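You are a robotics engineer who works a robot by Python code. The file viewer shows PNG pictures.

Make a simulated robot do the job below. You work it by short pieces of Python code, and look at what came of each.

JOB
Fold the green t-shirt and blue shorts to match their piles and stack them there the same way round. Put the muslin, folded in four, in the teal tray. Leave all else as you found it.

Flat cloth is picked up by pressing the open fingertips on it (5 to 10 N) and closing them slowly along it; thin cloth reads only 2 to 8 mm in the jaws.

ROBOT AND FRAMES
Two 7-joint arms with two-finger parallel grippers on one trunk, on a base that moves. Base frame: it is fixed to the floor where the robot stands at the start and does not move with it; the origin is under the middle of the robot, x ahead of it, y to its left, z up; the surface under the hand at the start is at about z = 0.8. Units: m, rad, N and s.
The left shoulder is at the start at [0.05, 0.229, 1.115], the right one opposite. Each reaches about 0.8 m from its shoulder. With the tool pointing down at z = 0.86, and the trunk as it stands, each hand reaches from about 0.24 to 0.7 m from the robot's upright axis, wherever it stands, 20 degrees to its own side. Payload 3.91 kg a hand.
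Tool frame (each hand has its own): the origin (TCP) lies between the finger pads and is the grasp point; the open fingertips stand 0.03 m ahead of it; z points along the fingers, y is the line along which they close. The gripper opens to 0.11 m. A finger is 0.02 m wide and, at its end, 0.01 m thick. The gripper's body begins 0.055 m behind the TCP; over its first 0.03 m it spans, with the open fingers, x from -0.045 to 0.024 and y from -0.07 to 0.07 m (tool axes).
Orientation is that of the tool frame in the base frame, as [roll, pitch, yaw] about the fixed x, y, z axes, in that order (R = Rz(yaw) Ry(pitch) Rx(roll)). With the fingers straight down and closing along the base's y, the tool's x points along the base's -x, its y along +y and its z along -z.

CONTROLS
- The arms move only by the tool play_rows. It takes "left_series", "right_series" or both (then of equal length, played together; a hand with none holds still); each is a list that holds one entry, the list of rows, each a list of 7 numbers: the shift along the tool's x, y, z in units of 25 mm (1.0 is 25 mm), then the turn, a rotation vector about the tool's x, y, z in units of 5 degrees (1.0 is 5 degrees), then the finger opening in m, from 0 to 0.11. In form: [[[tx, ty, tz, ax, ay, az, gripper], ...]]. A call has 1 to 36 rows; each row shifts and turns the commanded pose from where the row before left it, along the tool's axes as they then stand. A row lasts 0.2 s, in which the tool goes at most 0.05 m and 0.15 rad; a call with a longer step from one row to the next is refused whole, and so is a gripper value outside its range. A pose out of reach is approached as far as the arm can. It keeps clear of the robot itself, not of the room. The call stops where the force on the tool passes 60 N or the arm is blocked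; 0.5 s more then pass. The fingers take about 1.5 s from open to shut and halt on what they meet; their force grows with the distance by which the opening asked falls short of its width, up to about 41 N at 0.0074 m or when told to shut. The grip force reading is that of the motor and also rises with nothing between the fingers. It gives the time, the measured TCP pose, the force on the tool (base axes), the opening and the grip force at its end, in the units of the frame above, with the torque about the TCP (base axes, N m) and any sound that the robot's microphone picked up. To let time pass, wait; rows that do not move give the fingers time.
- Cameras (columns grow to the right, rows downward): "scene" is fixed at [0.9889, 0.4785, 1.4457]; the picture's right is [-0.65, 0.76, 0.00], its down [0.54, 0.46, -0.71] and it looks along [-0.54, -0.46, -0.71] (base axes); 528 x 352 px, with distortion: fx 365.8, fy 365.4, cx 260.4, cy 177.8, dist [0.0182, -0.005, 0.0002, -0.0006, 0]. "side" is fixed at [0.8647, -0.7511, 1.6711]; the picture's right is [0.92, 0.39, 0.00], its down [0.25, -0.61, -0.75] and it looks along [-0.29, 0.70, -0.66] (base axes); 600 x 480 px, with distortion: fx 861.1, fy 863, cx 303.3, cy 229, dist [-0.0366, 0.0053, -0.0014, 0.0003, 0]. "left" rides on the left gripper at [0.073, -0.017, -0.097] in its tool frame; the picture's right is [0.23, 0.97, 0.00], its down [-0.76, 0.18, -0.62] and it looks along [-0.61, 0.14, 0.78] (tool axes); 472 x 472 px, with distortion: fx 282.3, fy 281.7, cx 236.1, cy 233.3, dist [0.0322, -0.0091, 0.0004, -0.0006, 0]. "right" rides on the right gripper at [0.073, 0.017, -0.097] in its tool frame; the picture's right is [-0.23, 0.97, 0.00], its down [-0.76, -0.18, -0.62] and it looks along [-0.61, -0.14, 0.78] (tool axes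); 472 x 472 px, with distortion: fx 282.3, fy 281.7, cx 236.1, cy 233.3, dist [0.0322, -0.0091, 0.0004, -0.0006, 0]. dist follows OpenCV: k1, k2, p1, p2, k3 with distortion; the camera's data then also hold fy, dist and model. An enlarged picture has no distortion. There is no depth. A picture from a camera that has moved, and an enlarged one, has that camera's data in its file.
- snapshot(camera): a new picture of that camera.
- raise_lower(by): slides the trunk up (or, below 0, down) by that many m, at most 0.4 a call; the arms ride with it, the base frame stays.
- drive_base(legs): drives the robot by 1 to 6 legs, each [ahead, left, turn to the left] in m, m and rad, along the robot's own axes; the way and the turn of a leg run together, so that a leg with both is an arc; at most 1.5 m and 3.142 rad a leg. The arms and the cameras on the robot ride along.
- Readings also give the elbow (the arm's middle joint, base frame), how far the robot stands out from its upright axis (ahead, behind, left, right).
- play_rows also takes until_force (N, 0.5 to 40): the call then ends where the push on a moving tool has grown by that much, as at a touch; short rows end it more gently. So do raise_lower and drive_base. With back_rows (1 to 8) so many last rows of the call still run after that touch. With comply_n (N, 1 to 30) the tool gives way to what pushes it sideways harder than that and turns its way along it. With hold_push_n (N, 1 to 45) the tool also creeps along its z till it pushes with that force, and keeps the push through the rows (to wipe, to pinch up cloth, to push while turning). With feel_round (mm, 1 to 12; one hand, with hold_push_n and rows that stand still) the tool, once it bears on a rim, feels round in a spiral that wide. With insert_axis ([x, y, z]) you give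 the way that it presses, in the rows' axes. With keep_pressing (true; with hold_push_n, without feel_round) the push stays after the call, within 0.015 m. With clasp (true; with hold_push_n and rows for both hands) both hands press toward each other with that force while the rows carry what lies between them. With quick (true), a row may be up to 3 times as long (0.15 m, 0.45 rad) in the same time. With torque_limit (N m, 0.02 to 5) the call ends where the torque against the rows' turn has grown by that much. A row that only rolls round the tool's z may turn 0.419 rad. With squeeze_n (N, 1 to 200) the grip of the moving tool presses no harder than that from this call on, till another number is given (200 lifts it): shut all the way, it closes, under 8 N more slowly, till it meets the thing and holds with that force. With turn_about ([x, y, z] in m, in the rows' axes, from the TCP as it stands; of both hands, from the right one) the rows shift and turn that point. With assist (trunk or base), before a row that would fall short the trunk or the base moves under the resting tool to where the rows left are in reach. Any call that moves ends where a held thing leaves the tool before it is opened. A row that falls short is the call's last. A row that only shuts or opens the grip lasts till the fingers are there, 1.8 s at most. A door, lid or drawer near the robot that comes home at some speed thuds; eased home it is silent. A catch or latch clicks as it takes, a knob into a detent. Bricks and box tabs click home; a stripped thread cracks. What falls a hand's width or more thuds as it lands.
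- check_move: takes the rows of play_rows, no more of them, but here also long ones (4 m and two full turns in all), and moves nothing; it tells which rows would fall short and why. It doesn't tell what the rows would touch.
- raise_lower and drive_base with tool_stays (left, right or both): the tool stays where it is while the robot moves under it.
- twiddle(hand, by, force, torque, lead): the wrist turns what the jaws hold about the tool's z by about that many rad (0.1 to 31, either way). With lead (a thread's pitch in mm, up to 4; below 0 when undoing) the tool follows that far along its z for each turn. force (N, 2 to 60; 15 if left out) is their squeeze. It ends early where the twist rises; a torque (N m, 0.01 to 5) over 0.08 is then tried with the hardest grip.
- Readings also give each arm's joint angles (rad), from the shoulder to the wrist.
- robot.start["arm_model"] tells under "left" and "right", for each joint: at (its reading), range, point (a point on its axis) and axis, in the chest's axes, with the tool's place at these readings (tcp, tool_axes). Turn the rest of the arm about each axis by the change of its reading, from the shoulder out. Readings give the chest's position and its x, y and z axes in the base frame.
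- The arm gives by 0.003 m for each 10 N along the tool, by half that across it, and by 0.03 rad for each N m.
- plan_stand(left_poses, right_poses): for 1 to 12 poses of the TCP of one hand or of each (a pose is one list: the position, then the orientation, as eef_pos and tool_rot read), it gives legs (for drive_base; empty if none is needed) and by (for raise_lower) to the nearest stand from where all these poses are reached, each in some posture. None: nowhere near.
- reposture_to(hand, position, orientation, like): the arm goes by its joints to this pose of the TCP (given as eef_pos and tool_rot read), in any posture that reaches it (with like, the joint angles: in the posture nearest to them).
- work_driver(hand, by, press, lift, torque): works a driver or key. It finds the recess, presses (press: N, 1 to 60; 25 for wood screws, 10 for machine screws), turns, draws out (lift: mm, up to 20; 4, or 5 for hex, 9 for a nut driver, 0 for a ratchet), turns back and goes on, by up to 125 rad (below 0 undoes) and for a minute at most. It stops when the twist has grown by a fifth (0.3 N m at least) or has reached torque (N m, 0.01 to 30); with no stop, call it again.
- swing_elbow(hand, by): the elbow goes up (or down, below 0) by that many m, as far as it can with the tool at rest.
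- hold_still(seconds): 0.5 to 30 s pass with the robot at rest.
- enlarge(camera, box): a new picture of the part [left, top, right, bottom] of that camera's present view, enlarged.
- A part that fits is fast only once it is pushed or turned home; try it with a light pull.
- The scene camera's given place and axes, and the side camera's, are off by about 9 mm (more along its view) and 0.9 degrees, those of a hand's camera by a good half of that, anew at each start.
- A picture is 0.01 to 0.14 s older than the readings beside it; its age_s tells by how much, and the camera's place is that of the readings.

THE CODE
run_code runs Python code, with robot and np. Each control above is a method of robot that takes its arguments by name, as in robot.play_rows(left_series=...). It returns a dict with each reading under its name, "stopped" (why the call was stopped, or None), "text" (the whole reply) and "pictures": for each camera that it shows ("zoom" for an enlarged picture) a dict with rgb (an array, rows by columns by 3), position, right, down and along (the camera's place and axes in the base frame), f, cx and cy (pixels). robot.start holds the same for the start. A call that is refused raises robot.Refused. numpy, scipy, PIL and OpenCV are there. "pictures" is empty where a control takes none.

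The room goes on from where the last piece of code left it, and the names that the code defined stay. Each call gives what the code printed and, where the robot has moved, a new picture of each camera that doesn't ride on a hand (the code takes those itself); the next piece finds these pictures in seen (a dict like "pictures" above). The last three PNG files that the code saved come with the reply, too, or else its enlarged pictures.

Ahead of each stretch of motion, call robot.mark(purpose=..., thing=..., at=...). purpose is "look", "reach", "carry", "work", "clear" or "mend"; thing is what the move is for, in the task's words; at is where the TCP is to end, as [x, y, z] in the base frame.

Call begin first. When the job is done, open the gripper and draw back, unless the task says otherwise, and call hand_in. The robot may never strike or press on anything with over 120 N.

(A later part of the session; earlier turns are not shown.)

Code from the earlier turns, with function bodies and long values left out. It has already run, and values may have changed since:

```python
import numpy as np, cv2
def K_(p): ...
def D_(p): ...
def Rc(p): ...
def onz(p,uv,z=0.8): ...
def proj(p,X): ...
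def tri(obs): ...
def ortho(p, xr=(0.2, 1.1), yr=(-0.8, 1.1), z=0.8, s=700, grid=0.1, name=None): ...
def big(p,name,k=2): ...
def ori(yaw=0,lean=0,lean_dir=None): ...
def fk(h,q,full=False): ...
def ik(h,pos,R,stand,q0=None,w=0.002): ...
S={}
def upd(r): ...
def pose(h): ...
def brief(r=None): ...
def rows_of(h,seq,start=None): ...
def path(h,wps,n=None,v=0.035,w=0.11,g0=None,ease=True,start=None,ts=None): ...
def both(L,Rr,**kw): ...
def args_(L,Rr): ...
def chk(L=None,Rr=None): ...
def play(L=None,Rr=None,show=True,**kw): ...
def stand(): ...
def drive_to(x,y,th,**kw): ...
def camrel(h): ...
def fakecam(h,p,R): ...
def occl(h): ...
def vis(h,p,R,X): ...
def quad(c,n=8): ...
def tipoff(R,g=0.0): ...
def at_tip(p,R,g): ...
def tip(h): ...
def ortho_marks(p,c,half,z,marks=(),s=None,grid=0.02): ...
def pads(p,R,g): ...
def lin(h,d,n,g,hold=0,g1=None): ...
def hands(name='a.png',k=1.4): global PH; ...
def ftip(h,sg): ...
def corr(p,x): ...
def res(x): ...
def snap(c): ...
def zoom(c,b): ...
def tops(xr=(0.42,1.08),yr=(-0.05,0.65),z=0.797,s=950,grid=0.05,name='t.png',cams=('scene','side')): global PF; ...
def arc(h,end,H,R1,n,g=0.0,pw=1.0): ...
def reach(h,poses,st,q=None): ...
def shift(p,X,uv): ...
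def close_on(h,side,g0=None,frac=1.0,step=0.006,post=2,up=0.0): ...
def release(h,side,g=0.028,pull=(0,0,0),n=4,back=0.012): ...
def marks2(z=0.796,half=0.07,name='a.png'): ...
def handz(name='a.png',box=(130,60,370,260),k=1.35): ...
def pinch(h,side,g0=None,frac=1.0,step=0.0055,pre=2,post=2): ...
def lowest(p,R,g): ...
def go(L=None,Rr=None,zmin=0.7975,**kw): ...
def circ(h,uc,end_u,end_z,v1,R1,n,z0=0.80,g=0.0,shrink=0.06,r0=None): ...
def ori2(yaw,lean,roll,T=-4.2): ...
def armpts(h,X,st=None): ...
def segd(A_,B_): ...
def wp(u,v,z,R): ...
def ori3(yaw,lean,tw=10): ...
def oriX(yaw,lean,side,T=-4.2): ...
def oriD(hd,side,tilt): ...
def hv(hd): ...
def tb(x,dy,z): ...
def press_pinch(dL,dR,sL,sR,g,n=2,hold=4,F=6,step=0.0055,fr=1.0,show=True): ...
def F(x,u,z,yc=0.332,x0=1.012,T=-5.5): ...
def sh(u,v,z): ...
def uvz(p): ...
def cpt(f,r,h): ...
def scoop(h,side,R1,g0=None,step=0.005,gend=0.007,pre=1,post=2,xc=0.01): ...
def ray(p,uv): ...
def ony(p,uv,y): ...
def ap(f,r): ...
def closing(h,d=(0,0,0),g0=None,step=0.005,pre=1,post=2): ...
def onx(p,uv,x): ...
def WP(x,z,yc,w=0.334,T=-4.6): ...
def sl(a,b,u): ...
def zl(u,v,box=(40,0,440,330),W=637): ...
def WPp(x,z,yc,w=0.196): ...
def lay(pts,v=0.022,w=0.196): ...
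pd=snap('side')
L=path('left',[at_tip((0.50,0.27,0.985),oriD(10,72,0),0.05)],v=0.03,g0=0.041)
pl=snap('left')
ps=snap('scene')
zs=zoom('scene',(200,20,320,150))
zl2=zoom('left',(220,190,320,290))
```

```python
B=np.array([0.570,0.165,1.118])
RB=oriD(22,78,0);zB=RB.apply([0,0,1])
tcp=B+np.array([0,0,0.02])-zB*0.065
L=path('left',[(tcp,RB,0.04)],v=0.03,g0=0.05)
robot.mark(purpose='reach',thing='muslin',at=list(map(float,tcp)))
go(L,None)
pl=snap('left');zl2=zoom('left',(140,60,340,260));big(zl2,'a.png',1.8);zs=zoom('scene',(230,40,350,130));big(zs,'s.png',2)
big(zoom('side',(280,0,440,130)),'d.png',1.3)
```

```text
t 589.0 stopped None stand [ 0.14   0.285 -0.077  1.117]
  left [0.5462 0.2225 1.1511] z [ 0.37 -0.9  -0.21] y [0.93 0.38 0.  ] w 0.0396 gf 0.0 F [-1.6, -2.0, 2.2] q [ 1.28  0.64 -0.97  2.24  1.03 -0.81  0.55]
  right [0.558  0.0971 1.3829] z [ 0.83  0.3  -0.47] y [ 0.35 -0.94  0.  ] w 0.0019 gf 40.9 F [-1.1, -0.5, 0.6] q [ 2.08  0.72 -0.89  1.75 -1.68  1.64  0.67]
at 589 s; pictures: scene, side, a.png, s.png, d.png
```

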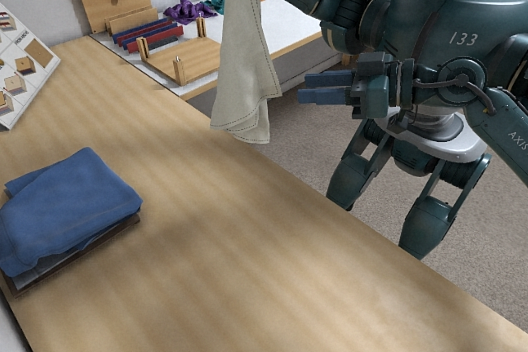

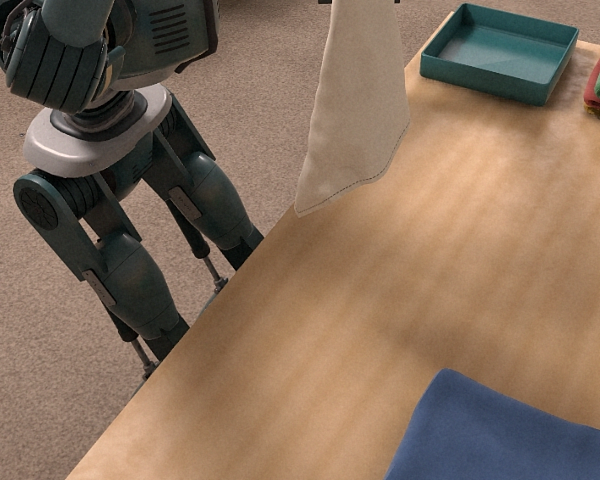

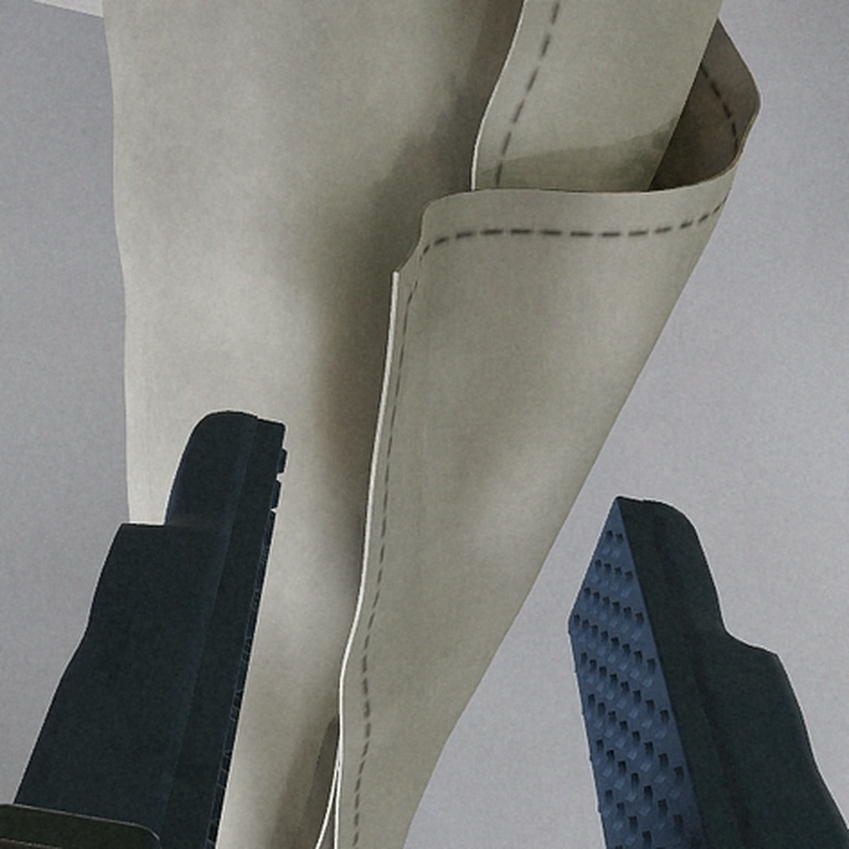

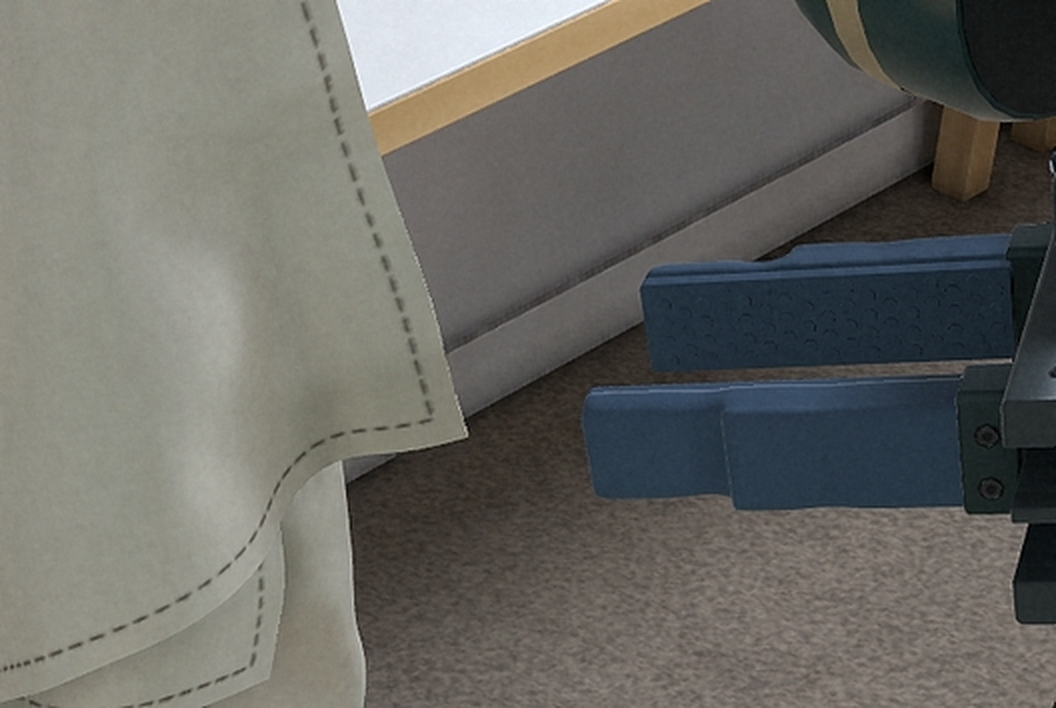

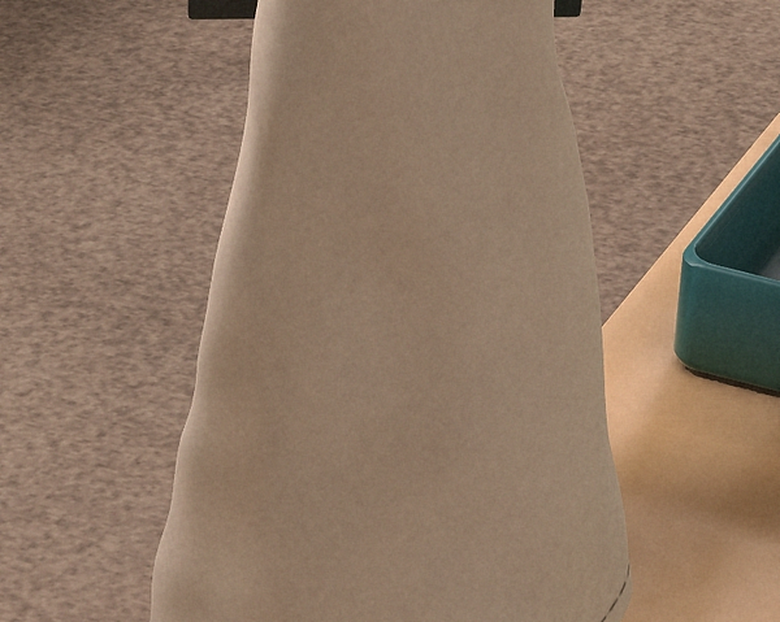

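```python
p,R=pose('left')
for nm,a,b in [('corner',(468,437),(396,272)),('bend',(343,460),(432,202))]:
    P,e=tri([(zs,(a[0]/2,a[1]/2)),(zl2,(b[0]/1.8,b[1]/1.8))]);print(nm,P.round(4),e,R.inv().apply(P-p).round(4))
# calibration with finger corners
for nm,q,a in [('+y tip low',(0.01,0.02,0.03),(590,470)),('-y tip low',(0.01,-0.02,0.03),(650,371))]:
    print(nm,np.round(proj(zs,p+R.apply(q)),1)*2,np.round(proj(zl2,p+R.apply(q)),1)*1.8)
```

```text
corner [0.5657 0.162  1.1159] [4.872830764016684, 8.401968608864689] [ 0.0209 -0.0048  0.0694]
bend [0.58   0.1395 1.1073] [4.297169745524404, 6.814540544701091] [ 0.0237 -0.0001  0.0969]
+y tip low [[614.8 441. ]] [[587.7  506.16]]
-y tip low [[662.8 341. ]] [[255.24 434.7 ]]
at 589 s; pictures: none, as the robot has not moved
```

```python
p,R=pose('left');q=p+R.apply([0.0,-0.002,0.064])
L=path('left',[(q,R,0.030)],n=5,g0=0.04)
L+= [(q,R,g) for g in(0.022,0.014,0.0,0.0,0.0)]
robot.mark(purpose='reach',thing='muslin',at=list(map(float,q)))
go(L,None)
big(zoom('left',(140,60,340,260)),'a.png',1.5);big(zoom('scene',(230,40,350,130)),'s.png',1.6)
```

```text
t 591.9 stopped None stand [ 0.14   0.285 -0.077  1.117]
  left [0.5674 0.1639 1.138 ] z [ 0.37 -0.91 -0.21] y [0.93 0.37 0.  ] w 0.0019 gf 41.2 F [-1.3, -2.0, 2.0] q [ 1.28  0.44 -1.05  2.08  0.9  -0.81  0.56]
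  right [0.558  0.0971 1.3829] z [ 0.83  0.3  -0.47] y [ 0.35 -0.94  0.  ] w 0.0019 gf 41.8 F [-1.0, -0.6, 0.4] q [ 2.08  0.72 -0.89  1.75 -1.68  1.64  0.67]
at 592 s; pictures: scene, side, a.png, s.png
```

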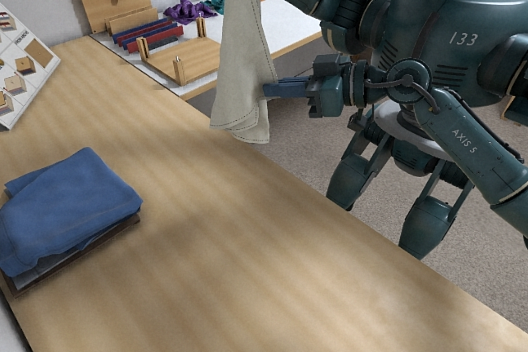

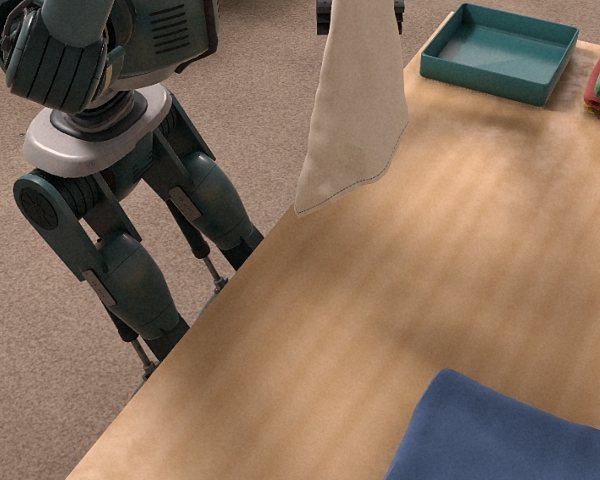

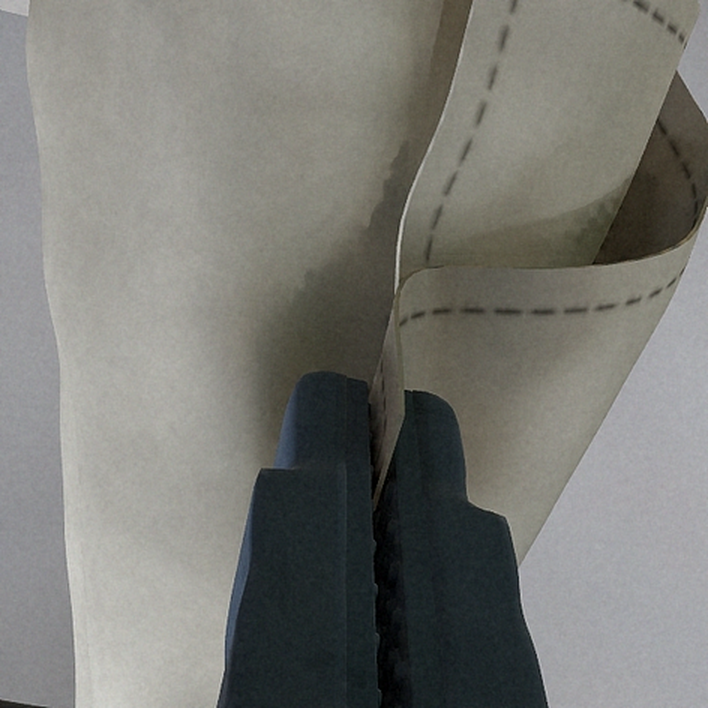

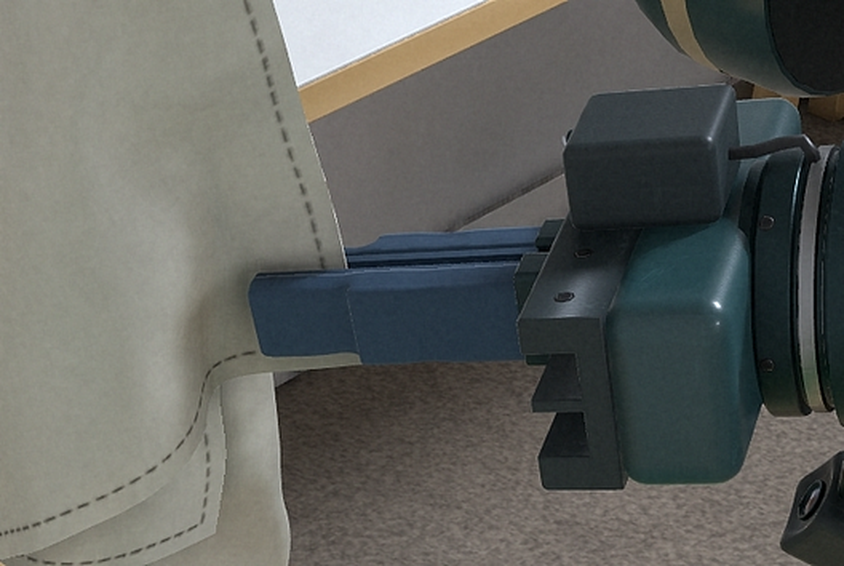

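```python
def tc(h):
    p,R=pose(h);return p+R.apply([0,0,0.03])
def at_c(p,R,g): return (np.array(p,float)-R.apply([0,0,0.03]),R,g)
print(tc('left').round(3),tc('right').round(3),np.linalg.norm(tc('left')-tc('right')))
WL=[at_c((0.57,0.23,1.135),oriD(12,66,-3),0.0),at_c((0.555,0.33,1.155),oriD(3,45,-8),0.0),at_c((0.53,0.405,1.165),oriD(-4,28,-14),0.0)]
WR=[at_c((0.565,0.10,1.32),oriD(-48,-52,-2),0.0),at_c((0.54,0.12,1.25),oriD(-25,-40,-8),0.0),at_c((0.51,0.145,1.165),oriD(-4,-28,-14),0.0)]
L,Rr=both(WL,WR,gl=0.0,gr=0.0,v=0.028)
print(len(L),[round(float(np.linalg.norm(a[0]+a[1].apply([0,0,.03])-b[0]-b[1].apply([0,0,.03]))),3) for a,b in zip(L,Rr)])
robot.mark(purpose='work',thing='muslin',at=list(map(float,L[-1][0])))
go(L,Rr)
big(snap('scene'),'s.png',2);big(snap('side'),'d.png',1.5);hands('a.png')
```

```text
[0.578 0.137 1.132] [0.583 0.106 1.369] 0.23919936056128174
15 [0.236, 0.233, 0.23, 0.227, 0.225, 0.225, 0.223, 0.222, 0.223, 0.227, 0.233, 0.24, 0.247, 0.254, 0.261]
t 595.5 stopped None stand [ 0.14   0.284 -0.077  1.118]
  left [0.5242 0.42   1.19  ] z [ 0.18 -0.48 -0.86] y [ 0.97 -0.06  0.24] w 0.0017 gf 41.2 F [-0.2, -1.2, 0.4] q [ 1.72  0.93 -0.9   1.98  2.   -1.7  -0.39]
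  right [0.5022 0.1312 1.1908] z [ 0.25  0.45 -0.86] y [ 0.97 -0.07  0.24] w 0.0019 gf 41.2 F [-0.2, 0.5, -0.3] q [ 1.67  0.77 -0.82  1.98 -1.23  1.74 -0.28]
at 597 s; pictures: scene, side, s.png, d.png, a.png
```

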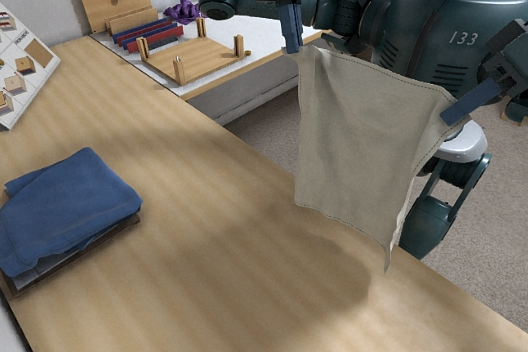

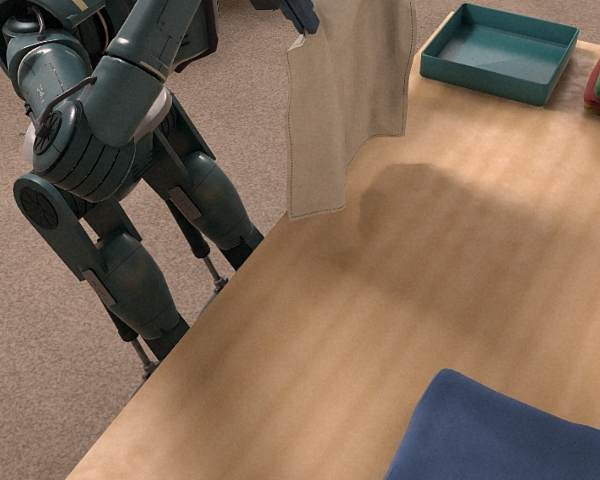

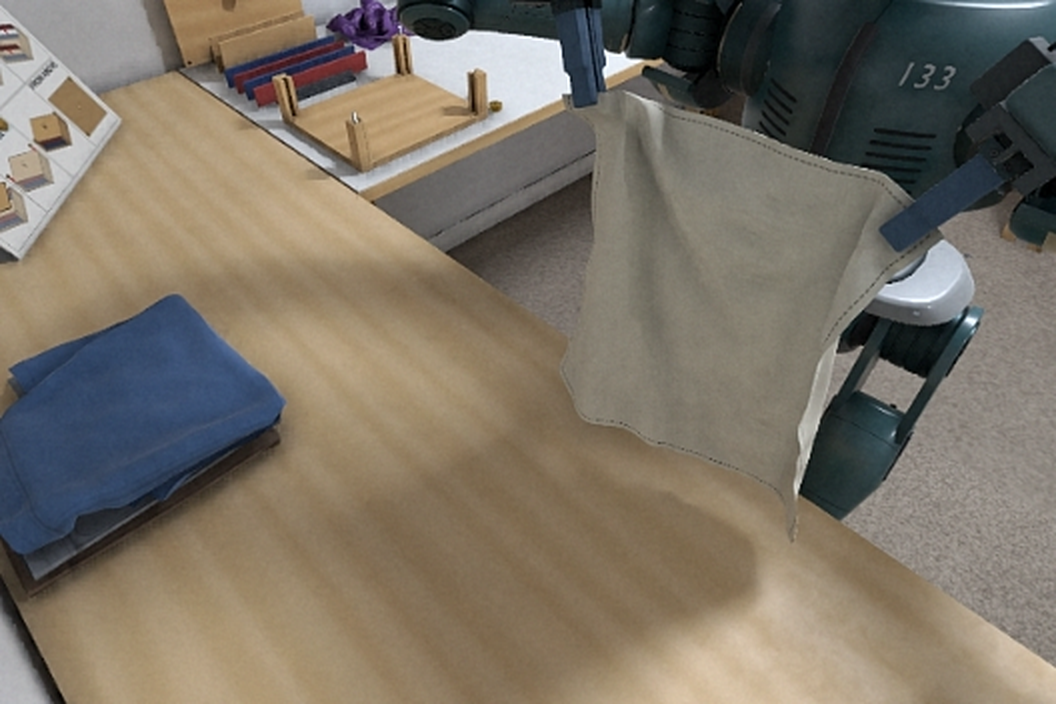

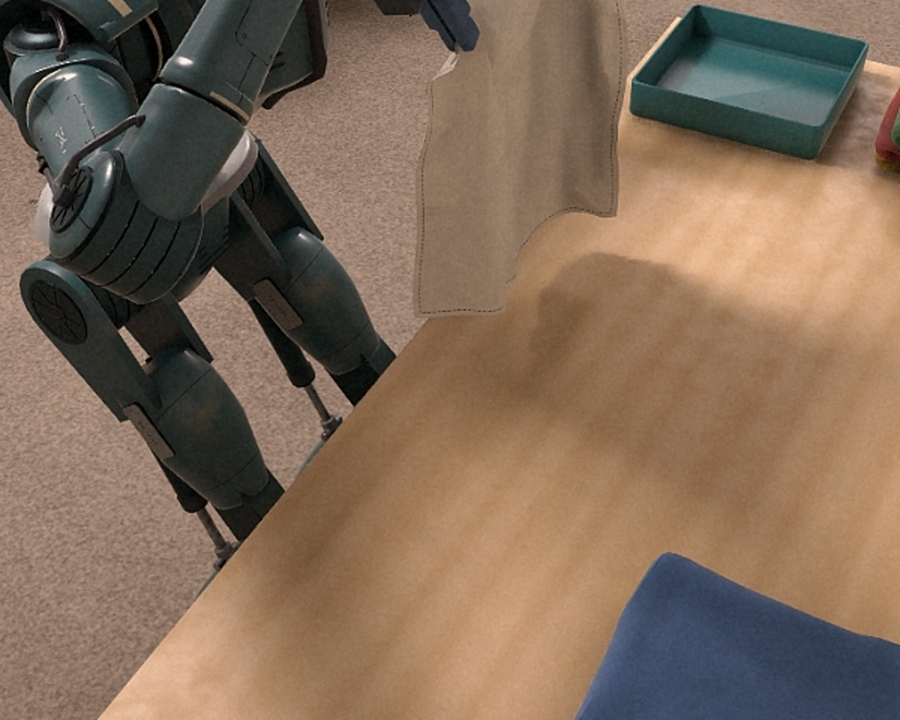

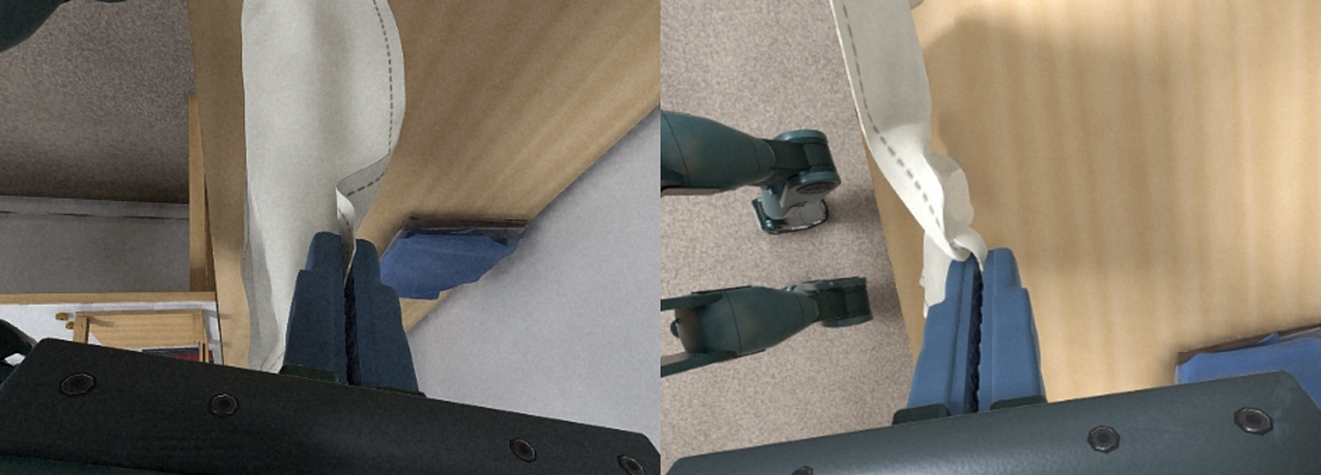

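```python
WL=[at_c((0.531,0.415,1.15),oriD(-4,6,-10),0.0)]
WR=[at_c((0.509,0.135,1.15),oriD(-4,-6,-10),0.0)]
L,Rr=both(WL,WR,gl=0.0,gr=0.0,n=6)
robot.mark(purpose='work',thing='muslin',at=list(map(float,L[-1][0])))
go(L,Rr)
print(np.linalg.norm(tc('left')-tc('right')))
if abs(S['left_force'][1]-S['right_force'][1])<4:
    go(lin('left',(0.001,0.016,0),8,0.0),lin('right',(-0.001,-0.016,0),8,0.0),until_force=1.5)
print(np.linalg.norm(tc('left')-tc('right')))
big(snap('scene'),'s.png',2);big(snap('side'),'d.png',1.5);hands('a.png')
```

```text
t 598.6 stopped None stand [ 0.14   0.285 -0.077  1.117]
  left [0.5256 0.4182 1.1795] z [ 0.17 -0.12 -0.98] y [ 0.98 -0.07  0.18] w 0.0017 gf 41.4 F [0.2, -1.2, 0.1] q [ 2.01  0.78 -1.24  1.91  1.98 -1.88 -0.31]
  right [0.5037 0.1323 1.1796] z [ 0.19  0.09 -0.98] y [ 0.98 -0.07  0.18] w 0.0019 gf 41.3 F [0.0, 0.5, 0.0] q [ 2.    0.66 -1.23  1.88 -1.18  1.87 -0.24]
0.2805321791358838
t 600.5 stopped stopped in row 7 (left hand): the force on the tool changed by as much as was asked; the commanded pose now lies on the row's line, as far along as the tool got stand [ 0.14   0.285 -0.077  1.117]
  left [0.5261 0.427  1.1797] z [ 0.17 -0.12 -0.98] y [ 0.98 -0.07  0.18] w 0.0017 gf 41.0 F [-0.3, -0.7, 0.2] q [ 2.12  0.83 -1.38  1.92  2.02 -1.81 -0.37]
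  right [0.5034 0.1234 1.1794] z [ 0.19  0.09 -0.98] y [ 0.98 -0.07  0.18] w 0.0019 gf 41.2 F [-0.1, 0.7, 0.5] q [ 2.11  0.71 -1.36  1.89 -1.13  1.79 -0.3 ]
0.2983540248300948
at 602 s; pictures: scene, side, s.png, d.png, a.png
```

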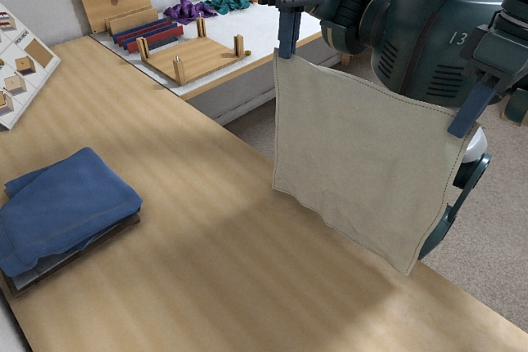

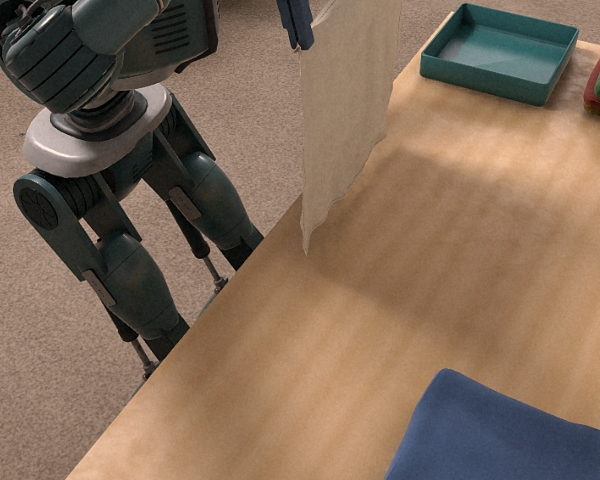

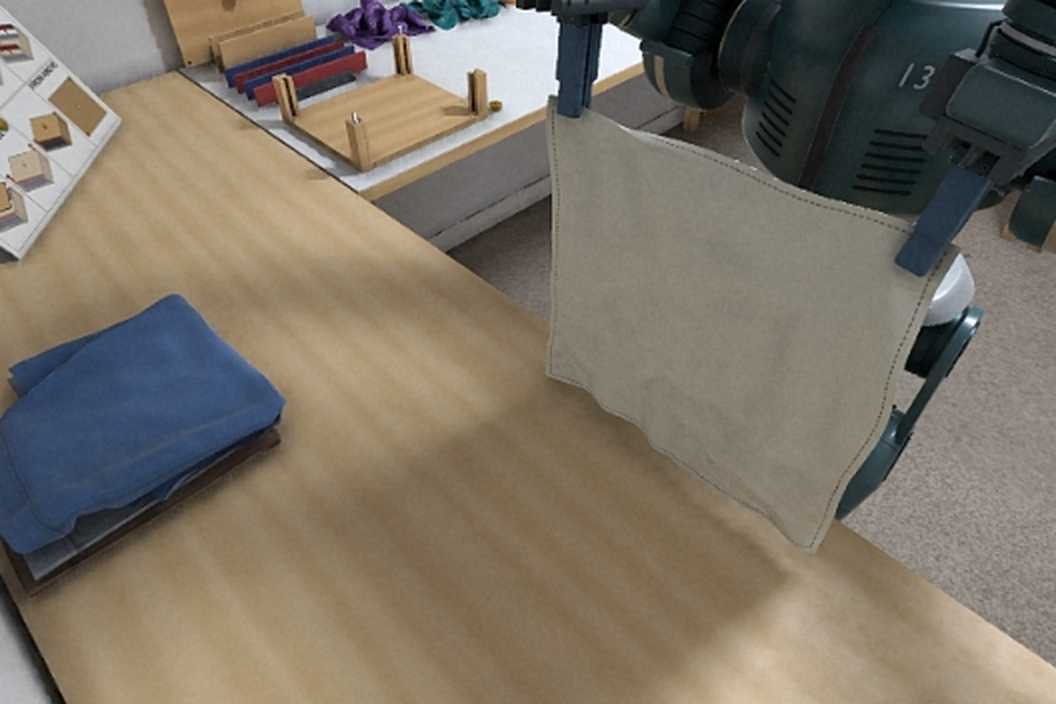

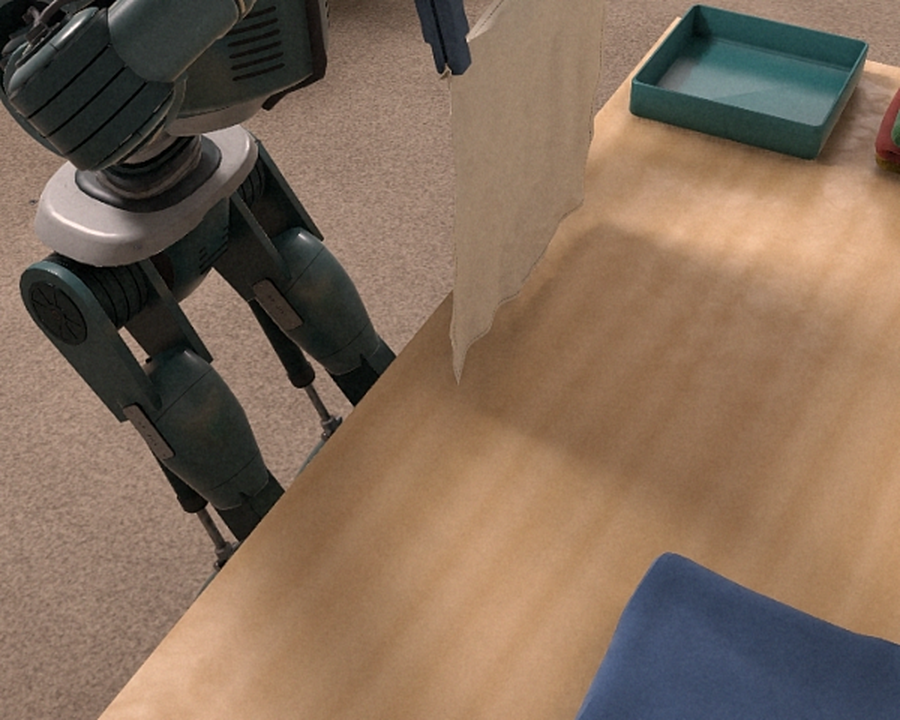

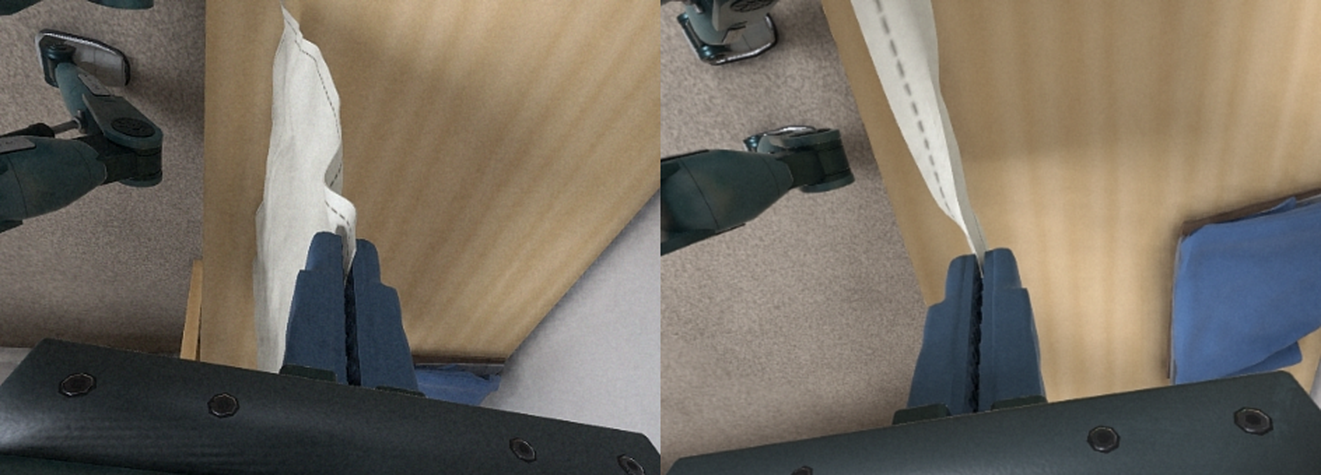

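```python
ps=snap('scene');pd=snap('side')
Dc=tri([(ps,(273,188)),(pd,(305.5,256))]);Cc=tri([(ps,(408,275)),(pd,(388,134))]);print(Dc,Cc,np.linalg.norm(Dc[0]-Cc[0]))
def lay2(pts,v=0.022,w=0.297,sd=8,T=-4.4,run=True,**kw):
    WL=[];WR=[]
    for x,z,yc,t in pts:
        a,b=WP(x,z,yc,w,T);WL.append(at_c(a,oriD(T,sd,t),0.0));WR.append(at_c(b,oriD(T,-sd,t),0.0))
    L,Rr=both(WL,WR,gl=0.0,gr=0.0,v=v)
    if not run: return L,Rr
    robot.mark(purpose='work',thing='muslin',at=list(map(float,L[-1][0])))
    return go(L,Rr,**kw)
lay2([(0.53,1.11,0.274,-6),(0.60,1.035,0.269,0),(0.69,0.955,0.262,0),(0.765,0.90,0.256,-6)])
big(snap('scene'),'s.png',2);big(snap('side'),'d.png',1.5);tops(xr=(0.42,0.9),yr=(0.02,0.52),z=0.795,s=1100)
```

```text
(array([0.51439535, 0.10977017, 0.81162088]), [0.13843153004887496, 0.22459445561179336]) (array([0.52641143, 0.45489397, 0.8125327 ]), [1.8086072232141257, 2.012591865902789]) 0.34533412061095325
t 606.7 stopped None stand [ 0.14   0.284 -0.077  1.116]
  left [0.7725 0.4084 0.9276] z [ 0.09 -0.15 -0.99] y [ 0.99 -0.08  0.1 ] w 0.0017 gf 41.5 F [-0.2, -0.9, 0.2] q [ 1.58  0.44 -1.6   1.01  1.66 -1.4  -1.02]
  right [0.7487 0.1045 0.9286] z [ 0.11  0.13 -0.99] y [ 0.99 -0.07  0.1 ] w 0.0019 gf 40.8 F [-0.2, 0.2, 0.3] q [ 1.58  0.36 -1.6   0.99 -1.5   1.4  -0.96]
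at 607 s; pictures: scene, side, s.png, d.png, t.png
```

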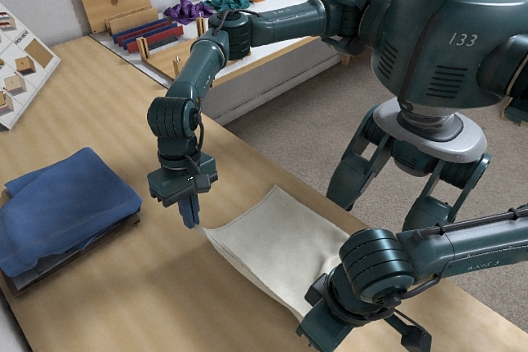

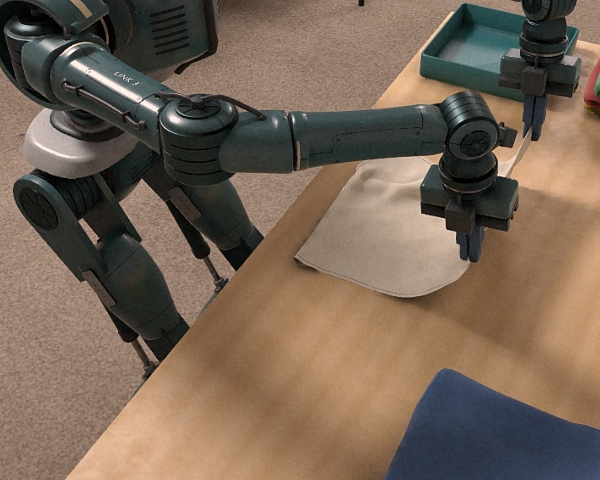

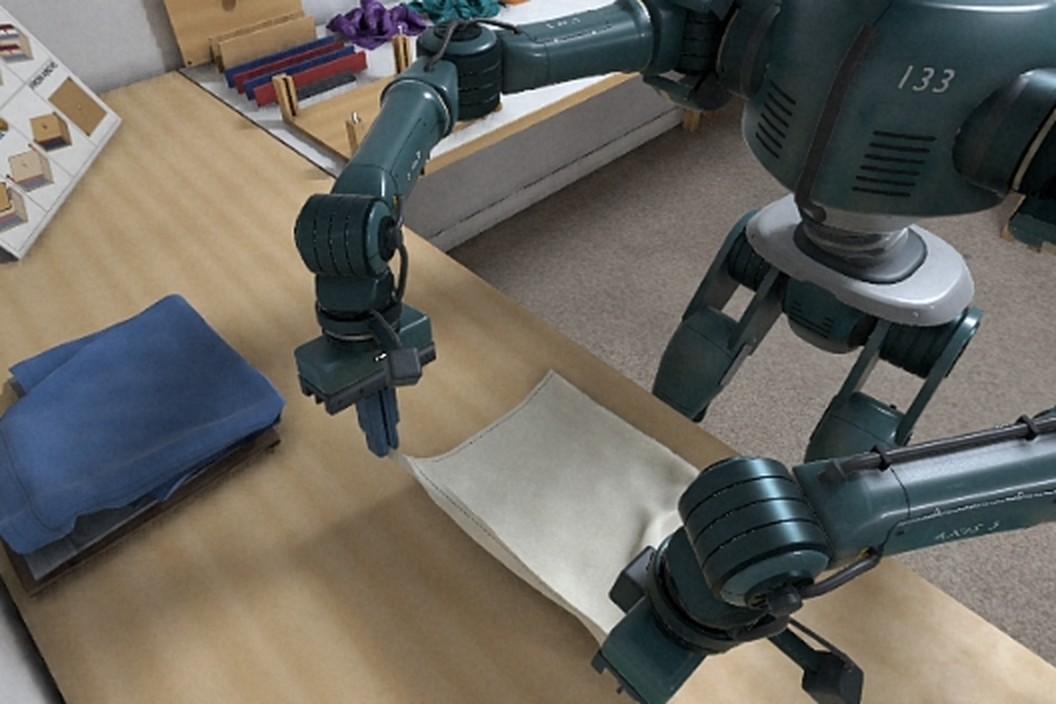

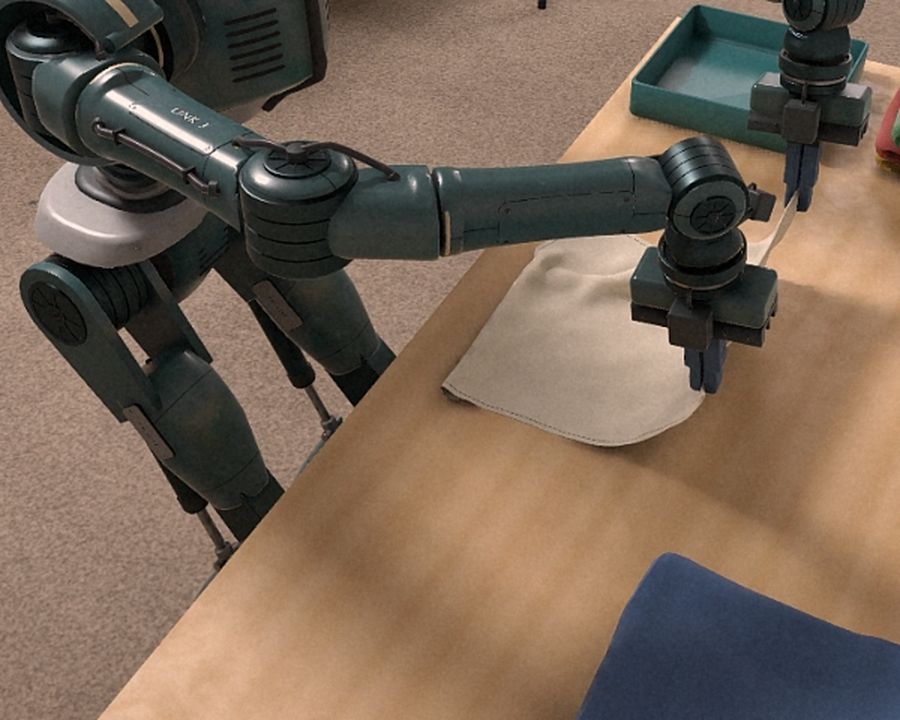

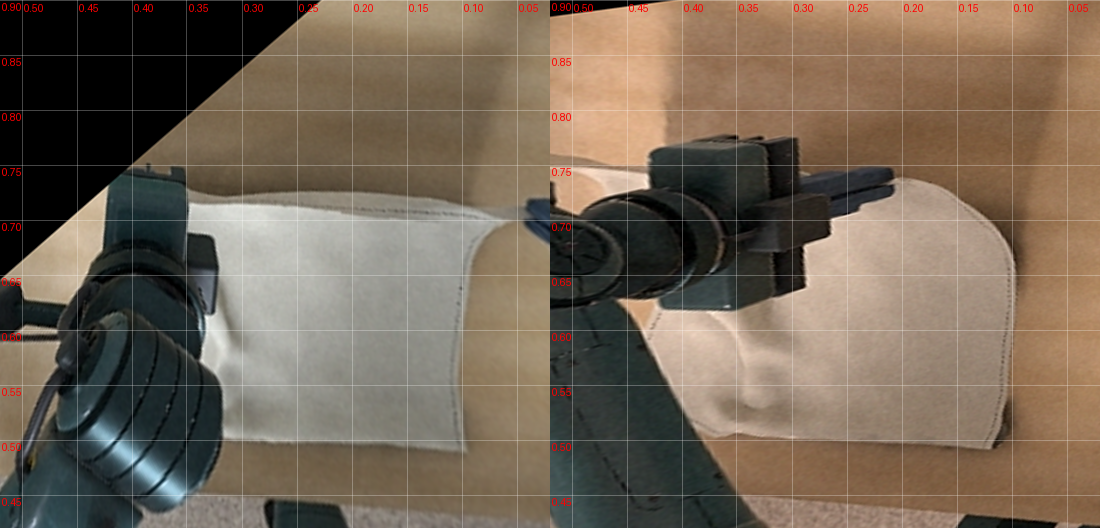

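```python
big(zoom('side',(280,140,480,310)),'d.png',1.8);big(zoom('scene',(240,170,380,290)),'s.png',1.6);hands('a.png')
```

```text
at 607 s; pictures: d.png, s.png, a.png
```

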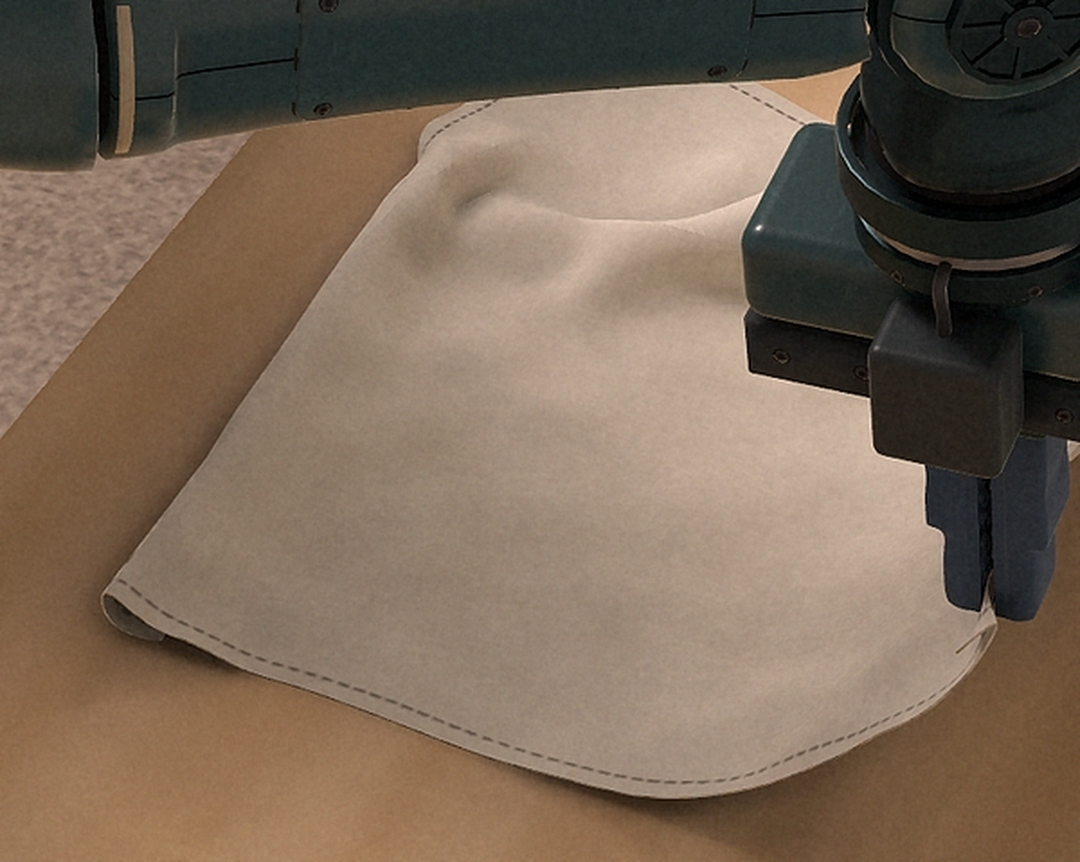

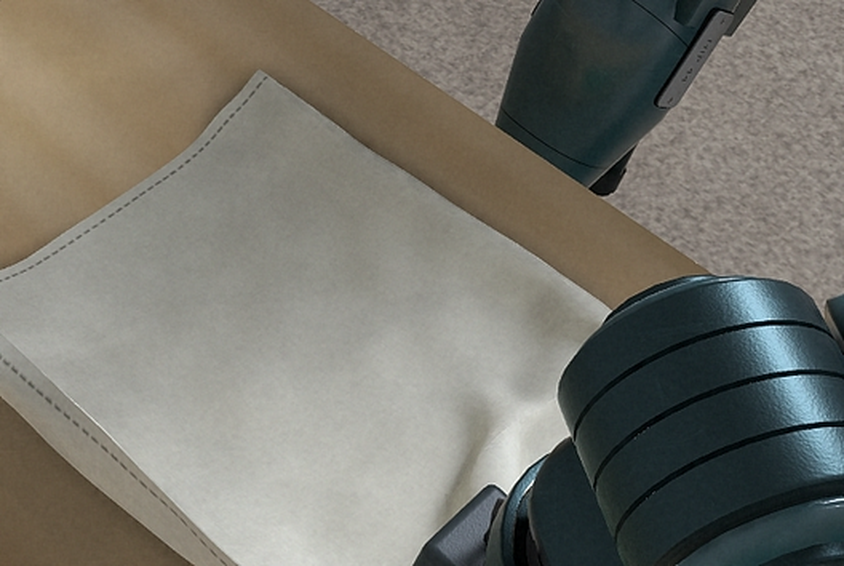

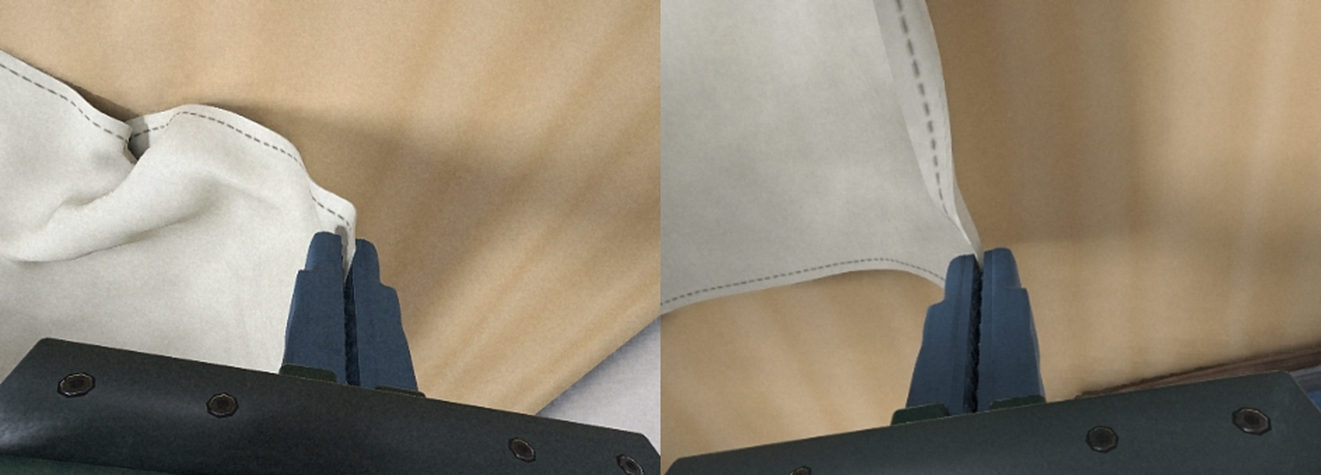

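```python
L,Rr=lay2([(0.81,0.885,0.253,-14),(0.855,0.87,0.25,-26)],v=0.02,run=False)
robot.mark(purpose='mend',thing='muslin',at=list(map(float,L[-1][0])))
go(L,Rr)
big(zoom('side',(280,120,560,330)),'d.png',1.8);big(zoom('scene',(150,170,400,352)),'s.png',1.6);hands('a.png')
```

```text
t 608.9 stopped None stand [ 0.14   0.285 -0.077  1.115]
  left [0.854  0.4032 0.8969] z [ 0.42 -0.18 -0.89] y [ 0.9  -0.07  0.44] w 0.0017 gf 40.8 F [-0.1, -1.5, 0.7] q [ 1.51  0.36 -1.64  0.84  1.5  -1.   -1.09]
  right [0.8314 0.0989 0.897 ] z [ 0.44  0.11 -0.89] y [ 0.9  -0.07  0.43] w 0.0019 gf 40.8 F [-0.1, 0.5, 0.5] q [ 1.51  0.27 -1.64  0.8  -1.67  1.01 -1.03]
at 609 s; pictures: scene, side, d.png, s.png, a.png
```

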